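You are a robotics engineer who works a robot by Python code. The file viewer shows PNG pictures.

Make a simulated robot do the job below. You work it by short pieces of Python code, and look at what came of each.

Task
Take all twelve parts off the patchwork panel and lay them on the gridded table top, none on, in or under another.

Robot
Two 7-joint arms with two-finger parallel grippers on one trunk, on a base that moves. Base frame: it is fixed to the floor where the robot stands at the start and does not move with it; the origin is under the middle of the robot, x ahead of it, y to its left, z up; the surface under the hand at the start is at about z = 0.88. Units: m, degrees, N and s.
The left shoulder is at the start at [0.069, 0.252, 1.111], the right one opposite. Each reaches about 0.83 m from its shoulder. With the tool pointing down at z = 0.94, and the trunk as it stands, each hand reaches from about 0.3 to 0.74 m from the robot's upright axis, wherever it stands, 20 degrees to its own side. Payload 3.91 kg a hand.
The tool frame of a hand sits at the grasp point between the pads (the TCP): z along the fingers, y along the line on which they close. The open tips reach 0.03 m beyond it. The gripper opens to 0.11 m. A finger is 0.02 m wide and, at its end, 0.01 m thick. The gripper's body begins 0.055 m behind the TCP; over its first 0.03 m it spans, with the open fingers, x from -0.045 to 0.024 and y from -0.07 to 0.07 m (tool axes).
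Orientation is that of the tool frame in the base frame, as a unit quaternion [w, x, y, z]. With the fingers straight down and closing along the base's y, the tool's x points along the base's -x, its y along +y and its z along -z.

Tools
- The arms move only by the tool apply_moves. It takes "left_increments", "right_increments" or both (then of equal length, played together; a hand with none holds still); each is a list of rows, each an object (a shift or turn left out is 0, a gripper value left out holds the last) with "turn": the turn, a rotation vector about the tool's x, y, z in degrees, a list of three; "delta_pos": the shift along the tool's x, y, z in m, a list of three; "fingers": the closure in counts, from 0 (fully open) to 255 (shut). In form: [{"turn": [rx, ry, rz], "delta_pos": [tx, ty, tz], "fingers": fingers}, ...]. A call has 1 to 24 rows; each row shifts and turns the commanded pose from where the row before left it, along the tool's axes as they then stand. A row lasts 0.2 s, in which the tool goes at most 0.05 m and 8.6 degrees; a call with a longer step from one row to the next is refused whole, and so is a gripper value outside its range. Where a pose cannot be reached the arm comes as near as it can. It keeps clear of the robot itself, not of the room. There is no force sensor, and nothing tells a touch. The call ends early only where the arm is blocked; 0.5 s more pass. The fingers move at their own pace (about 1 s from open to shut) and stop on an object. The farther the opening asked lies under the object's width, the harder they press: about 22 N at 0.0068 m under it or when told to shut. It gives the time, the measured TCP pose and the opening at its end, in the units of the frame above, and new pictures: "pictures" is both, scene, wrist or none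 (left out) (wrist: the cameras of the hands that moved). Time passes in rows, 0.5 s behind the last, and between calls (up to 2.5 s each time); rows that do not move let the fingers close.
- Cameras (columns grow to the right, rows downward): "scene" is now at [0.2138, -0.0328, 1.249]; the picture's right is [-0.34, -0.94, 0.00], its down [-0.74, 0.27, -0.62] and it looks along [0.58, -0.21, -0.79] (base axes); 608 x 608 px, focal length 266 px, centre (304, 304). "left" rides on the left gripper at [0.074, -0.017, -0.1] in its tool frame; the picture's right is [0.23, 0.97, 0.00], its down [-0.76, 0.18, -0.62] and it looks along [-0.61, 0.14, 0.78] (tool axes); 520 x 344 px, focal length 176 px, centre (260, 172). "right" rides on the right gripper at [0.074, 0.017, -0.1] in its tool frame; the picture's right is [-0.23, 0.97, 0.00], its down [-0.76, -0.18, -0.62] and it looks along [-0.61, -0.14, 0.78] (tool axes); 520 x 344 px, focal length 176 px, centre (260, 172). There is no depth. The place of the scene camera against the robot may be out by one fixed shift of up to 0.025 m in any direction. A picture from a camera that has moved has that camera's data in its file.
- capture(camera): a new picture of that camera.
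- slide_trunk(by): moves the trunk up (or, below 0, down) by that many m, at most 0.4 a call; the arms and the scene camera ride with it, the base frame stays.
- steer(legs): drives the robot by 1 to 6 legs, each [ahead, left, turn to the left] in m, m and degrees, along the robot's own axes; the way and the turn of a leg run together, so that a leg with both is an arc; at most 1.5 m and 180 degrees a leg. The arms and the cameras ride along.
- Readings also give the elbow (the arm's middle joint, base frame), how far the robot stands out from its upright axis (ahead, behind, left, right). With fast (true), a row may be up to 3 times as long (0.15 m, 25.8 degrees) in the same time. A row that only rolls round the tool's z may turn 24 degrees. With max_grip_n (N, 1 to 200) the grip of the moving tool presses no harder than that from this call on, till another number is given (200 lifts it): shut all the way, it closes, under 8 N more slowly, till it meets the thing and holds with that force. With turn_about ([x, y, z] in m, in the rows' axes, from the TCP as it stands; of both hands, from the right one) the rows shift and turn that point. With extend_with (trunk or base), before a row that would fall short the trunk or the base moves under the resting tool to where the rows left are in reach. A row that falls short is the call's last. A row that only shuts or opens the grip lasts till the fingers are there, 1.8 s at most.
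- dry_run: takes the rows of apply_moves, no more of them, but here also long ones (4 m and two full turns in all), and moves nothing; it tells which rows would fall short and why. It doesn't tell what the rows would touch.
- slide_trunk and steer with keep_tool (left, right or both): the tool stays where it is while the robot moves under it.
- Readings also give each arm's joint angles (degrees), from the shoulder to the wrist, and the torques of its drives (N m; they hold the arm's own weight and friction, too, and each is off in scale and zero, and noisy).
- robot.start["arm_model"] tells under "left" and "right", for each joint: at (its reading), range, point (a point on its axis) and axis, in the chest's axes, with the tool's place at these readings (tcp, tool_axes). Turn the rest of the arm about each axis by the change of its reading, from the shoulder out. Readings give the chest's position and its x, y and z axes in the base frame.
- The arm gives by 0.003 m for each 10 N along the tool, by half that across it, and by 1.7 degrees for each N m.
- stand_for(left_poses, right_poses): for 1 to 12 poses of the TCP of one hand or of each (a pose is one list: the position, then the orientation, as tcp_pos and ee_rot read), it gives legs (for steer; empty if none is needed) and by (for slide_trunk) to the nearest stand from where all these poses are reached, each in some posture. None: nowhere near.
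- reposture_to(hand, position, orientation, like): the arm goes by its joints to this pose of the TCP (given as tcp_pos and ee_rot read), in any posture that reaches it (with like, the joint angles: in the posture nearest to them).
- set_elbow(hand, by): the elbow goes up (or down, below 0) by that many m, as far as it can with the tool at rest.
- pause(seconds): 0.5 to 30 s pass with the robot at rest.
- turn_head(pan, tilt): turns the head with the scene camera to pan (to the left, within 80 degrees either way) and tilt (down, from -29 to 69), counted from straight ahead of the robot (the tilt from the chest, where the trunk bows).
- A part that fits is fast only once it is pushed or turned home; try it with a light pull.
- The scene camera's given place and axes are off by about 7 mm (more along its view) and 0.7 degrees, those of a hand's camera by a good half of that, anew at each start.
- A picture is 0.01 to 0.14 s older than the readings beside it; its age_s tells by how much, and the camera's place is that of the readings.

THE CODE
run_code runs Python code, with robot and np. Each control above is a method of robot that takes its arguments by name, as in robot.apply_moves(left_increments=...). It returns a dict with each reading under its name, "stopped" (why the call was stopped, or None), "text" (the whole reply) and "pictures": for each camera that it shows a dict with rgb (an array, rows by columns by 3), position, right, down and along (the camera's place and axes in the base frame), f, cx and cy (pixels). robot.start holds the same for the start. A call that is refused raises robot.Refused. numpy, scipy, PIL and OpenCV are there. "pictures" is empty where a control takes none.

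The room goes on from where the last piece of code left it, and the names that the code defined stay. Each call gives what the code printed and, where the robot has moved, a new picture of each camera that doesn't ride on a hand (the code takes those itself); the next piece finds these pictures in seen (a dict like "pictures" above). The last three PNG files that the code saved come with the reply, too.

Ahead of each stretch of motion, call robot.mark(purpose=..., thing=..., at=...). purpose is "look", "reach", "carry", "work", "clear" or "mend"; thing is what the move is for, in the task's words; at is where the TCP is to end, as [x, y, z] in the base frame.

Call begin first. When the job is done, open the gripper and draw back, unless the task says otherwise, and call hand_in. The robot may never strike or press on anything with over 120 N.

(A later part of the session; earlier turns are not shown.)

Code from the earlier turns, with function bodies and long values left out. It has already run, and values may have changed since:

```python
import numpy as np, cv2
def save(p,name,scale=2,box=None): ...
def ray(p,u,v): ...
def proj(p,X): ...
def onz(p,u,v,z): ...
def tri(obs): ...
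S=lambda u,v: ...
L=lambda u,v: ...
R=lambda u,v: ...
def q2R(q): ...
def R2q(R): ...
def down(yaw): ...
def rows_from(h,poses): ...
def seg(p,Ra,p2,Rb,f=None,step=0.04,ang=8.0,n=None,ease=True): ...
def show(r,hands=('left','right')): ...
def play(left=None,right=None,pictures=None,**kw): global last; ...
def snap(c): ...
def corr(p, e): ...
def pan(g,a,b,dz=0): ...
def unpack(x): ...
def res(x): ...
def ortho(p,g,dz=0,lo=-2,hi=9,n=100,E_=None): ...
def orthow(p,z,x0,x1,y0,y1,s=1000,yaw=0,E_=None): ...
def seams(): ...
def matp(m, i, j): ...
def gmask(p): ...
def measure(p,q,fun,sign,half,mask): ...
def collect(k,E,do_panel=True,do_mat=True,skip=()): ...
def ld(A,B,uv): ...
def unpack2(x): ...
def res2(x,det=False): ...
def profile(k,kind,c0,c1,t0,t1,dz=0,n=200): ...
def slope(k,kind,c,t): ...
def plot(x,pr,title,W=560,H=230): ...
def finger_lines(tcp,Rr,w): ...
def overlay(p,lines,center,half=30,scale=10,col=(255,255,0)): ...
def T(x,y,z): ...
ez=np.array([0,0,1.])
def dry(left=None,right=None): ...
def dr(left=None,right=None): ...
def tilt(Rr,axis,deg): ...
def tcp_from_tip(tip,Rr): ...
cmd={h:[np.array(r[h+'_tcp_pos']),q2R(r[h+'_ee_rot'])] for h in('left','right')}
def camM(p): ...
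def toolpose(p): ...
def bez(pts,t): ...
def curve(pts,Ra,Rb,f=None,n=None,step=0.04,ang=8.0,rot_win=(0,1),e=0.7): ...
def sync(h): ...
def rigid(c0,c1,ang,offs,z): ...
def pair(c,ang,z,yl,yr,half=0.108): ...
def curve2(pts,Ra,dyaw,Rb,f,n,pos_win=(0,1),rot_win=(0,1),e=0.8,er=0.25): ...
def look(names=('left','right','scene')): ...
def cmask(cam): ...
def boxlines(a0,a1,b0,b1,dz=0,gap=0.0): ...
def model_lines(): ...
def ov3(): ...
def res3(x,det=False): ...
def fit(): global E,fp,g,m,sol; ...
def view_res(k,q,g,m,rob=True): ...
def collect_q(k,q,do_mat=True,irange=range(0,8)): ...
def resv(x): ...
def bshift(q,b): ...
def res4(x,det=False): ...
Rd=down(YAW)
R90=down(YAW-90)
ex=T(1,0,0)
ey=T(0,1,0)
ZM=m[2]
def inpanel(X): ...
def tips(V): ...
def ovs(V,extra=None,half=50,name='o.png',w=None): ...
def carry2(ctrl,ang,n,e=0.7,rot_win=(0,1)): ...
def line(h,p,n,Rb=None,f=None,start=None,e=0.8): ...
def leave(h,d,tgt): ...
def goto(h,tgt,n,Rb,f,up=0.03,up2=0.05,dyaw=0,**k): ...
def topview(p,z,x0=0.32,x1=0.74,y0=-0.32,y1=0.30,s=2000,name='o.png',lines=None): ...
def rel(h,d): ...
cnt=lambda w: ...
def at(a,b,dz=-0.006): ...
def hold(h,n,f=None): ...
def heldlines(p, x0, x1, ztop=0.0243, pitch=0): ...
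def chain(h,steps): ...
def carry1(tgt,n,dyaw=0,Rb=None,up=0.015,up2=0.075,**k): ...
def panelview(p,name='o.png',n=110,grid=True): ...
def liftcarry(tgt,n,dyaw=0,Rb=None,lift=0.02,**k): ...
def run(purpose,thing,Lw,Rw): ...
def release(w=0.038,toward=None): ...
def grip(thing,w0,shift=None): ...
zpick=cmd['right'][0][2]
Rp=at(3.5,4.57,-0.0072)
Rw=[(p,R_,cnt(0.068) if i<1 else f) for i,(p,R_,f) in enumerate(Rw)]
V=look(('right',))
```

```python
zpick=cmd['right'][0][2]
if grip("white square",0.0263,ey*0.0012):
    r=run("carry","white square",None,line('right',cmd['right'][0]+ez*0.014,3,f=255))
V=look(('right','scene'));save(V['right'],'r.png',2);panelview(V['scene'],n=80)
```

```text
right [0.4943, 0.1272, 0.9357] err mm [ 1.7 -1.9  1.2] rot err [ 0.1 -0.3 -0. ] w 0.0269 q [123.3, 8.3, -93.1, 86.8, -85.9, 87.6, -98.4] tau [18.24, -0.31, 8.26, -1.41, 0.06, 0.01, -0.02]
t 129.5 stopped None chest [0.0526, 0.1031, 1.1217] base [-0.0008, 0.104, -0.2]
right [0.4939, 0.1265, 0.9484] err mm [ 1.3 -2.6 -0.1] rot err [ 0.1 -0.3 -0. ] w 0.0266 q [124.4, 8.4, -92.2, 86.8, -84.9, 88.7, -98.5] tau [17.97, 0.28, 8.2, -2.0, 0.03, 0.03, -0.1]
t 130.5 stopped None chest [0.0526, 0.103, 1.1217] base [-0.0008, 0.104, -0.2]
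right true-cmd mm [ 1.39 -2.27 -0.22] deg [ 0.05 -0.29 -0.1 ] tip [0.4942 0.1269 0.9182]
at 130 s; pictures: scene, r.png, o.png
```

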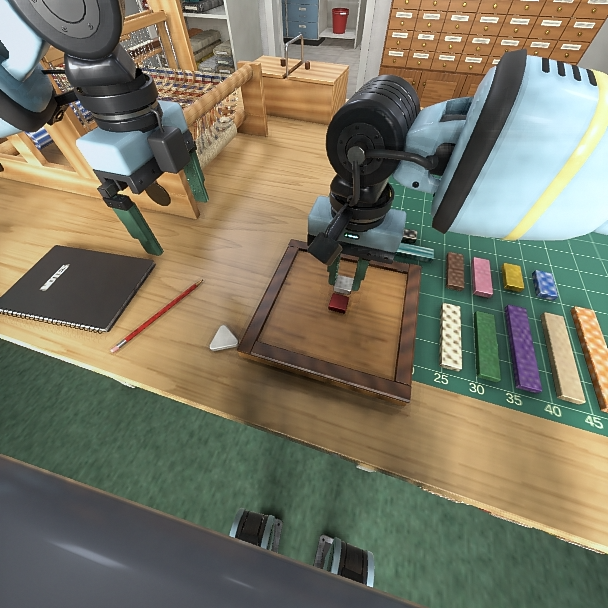

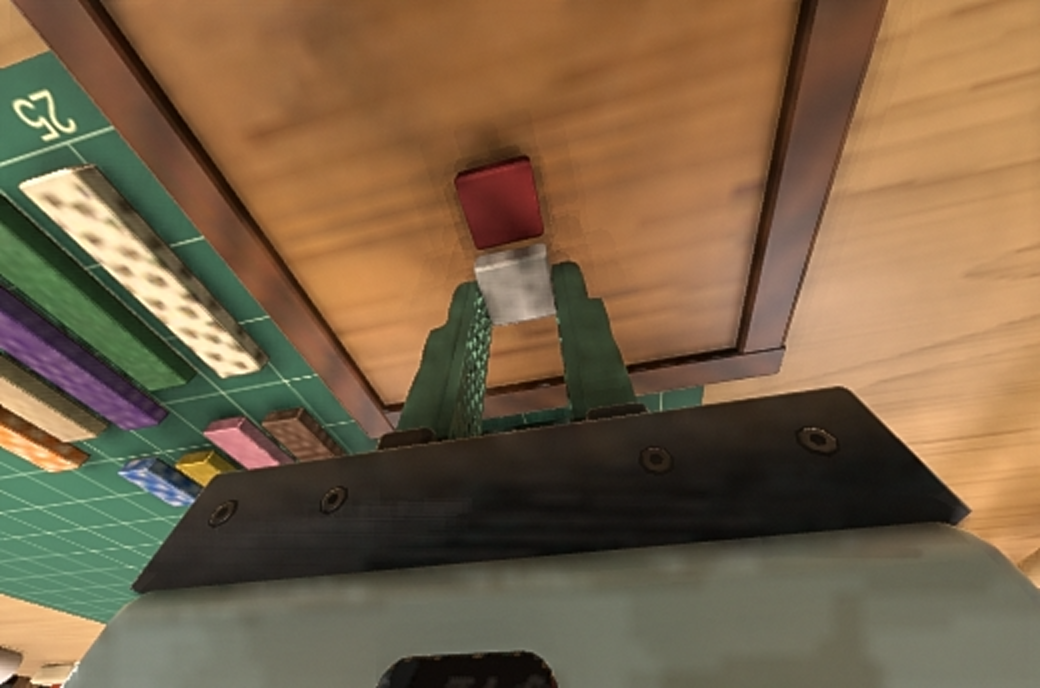

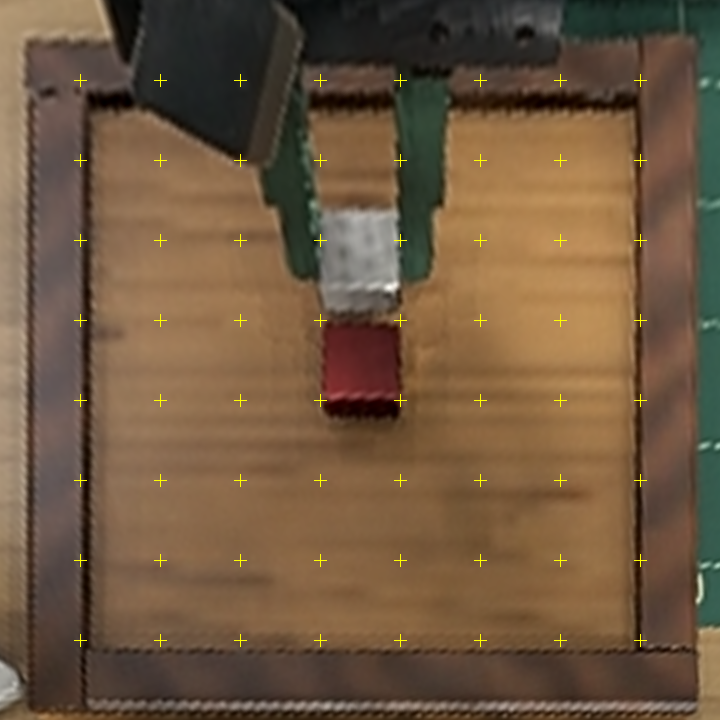

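```python
tgt=T(0.684,-0.03,zpick-0.0184);p,Ra=cmd['right']
Rw=curve2([p,p+(tgt-p)*0.1*np.array([1,1,0])+ez*0.04,tgt+ez*0.08,tgt+ez*0.008],Ra,0,Ra,255,12,e=0.7)+[(tgt+ez*0.003,Ra,255),(tgt,Ra,255)]
print(np.round([[p@ex,p@ey,p[2]-0.035] for p,_,_ in Rw],3))
r=run("carry","white square",None,Rw)
V=look(('right',));save(V['right'],'r.png',2)
```

```text
[[ 0.491  0.149  0.921]
 [ 0.504  0.138  0.929]
 [ 0.521  0.122  0.936]
 [ 0.542  0.102  0.94 ]
 [ 0.566  0.08   0.943]
 [ 0.59   0.057  0.943]
 [ 0.615  0.035  0.941]
 [ 0.638  0.013  0.936]
 [ 0.658 -0.006  0.927]
 [ 0.674 -0.021  0.915]
 [ 0.682 -0.028  0.9  ]
 [ 0.684 -0.03   0.889]
 [ 0.684 -0.03   0.884]
 [ 0.684 -0.03   0.881]]
right [0.6836, -0.0701, 0.9159] err mm [ 2.2 -3.5 -0.2] rot err [ 0.2 -0.2 -0. ] w 0.0266 q [119.3, 13.0, -92.4, 42.3, -88.0, 88.4, -147.5] tau [22.44, -0.23, 5.37, -1.27, 0.01, -0.01, -0.21]
t 133.5 stopped None chest [0.0525, 0.1031, 1.1217] base [-0.0008, 0.104, -0.2]
right true-cmd mm [ 0.53 -2.53 -0.13] deg [ 0.11 -0.22 -0.02] tip [ 0.6821 -0.0691  0.8859]
at 134 s; pictures: scene, r.png
```

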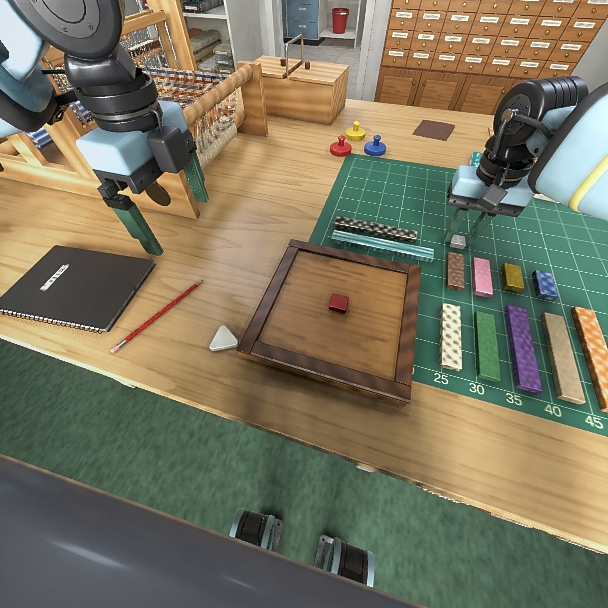

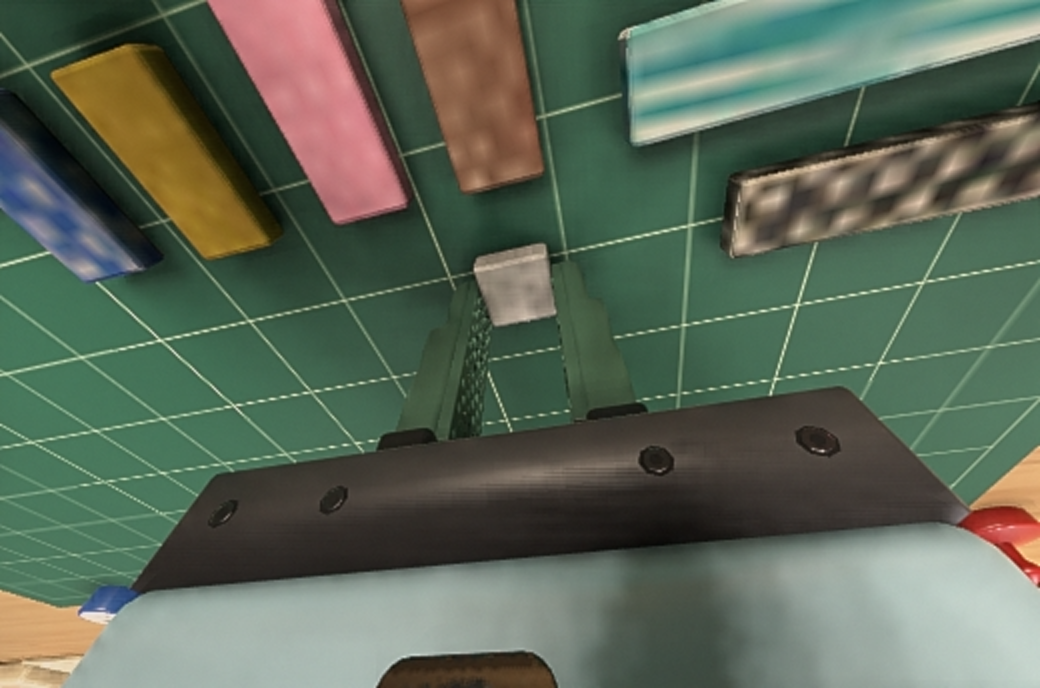

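```python
p,Ra=cmd['right'];end=T(0.56,-0.20,1.07)
Rw=[(p,Ra,cnt(0.046))]*2+curve2([p,p+ez*0.09,end],Ra,0,Ra,0,10)
Rw=[(q_,R_,cnt(0.046) if i<4 else 0) for i,(q_,R_,f) in enumerate(Rw)]
r=run("clear","white square",None,Rw)
V=look(('right','scene'));save(V['right'],'r.png',2);topview(V['scene'],ZM+0.012,0.30,0.76,-0.30,0.32,2000)
```

```text
right [0.5499, -0.2334, 1.0676] err mm [ 1.4 -3.7 -2.4] rot err [ 0.5  0.1 -0.1] w 0.1096 q [134.1, 50.7, -87.8, 86.0, -80.7, 104.4, -140.1] tau [16.86, -2.98, 8.2, -2.47, 0.19, 0.16, -0.09]
t 136.6 stopped None chest [0.0508, 0.1022, 1.1221] base [-0.0008, 0.104, -0.2]
right true-cmd mm [-0.08 -3.69 -1.09] deg [0.33 0.06 0.09] tip [ 0.5484 -0.2332  1.0389]
at 137 s; pictures: scene, r.png, o.png
```

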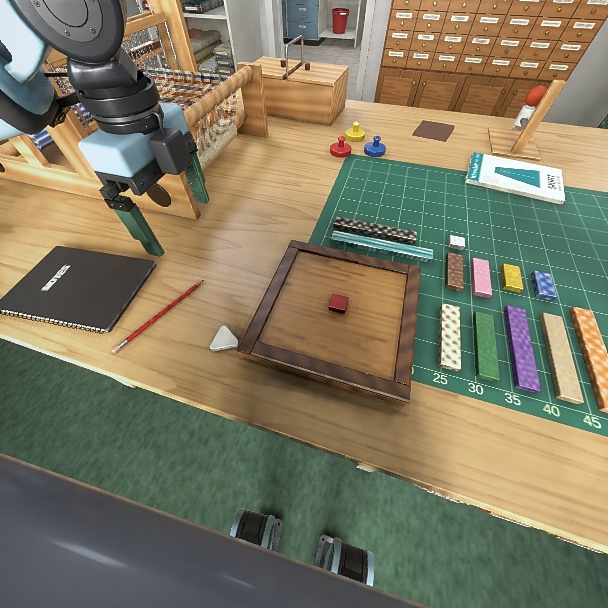

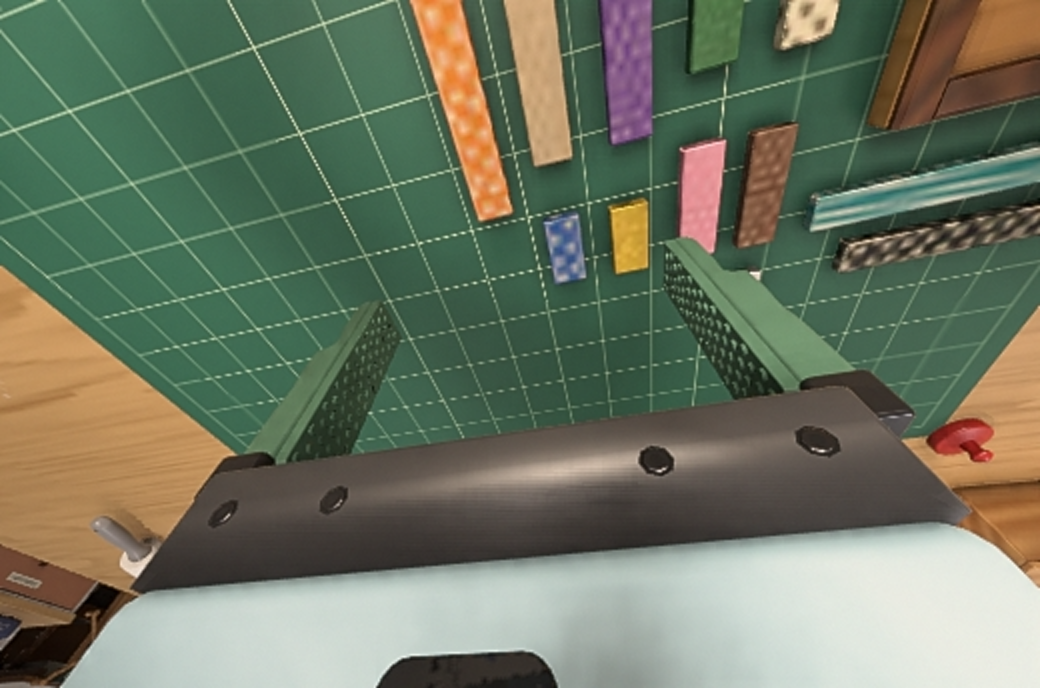

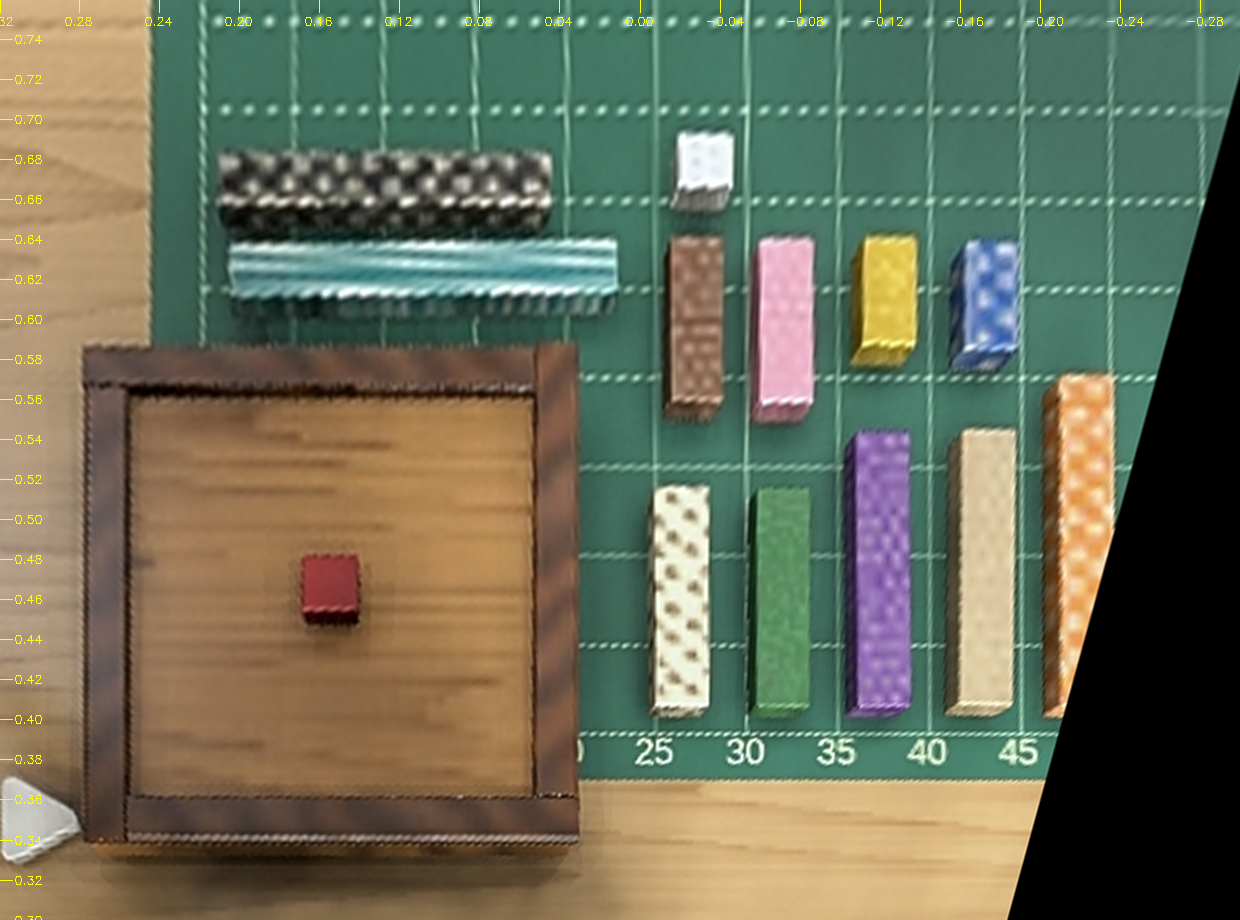

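Request:
hand_in()

```text
Handed in.
```

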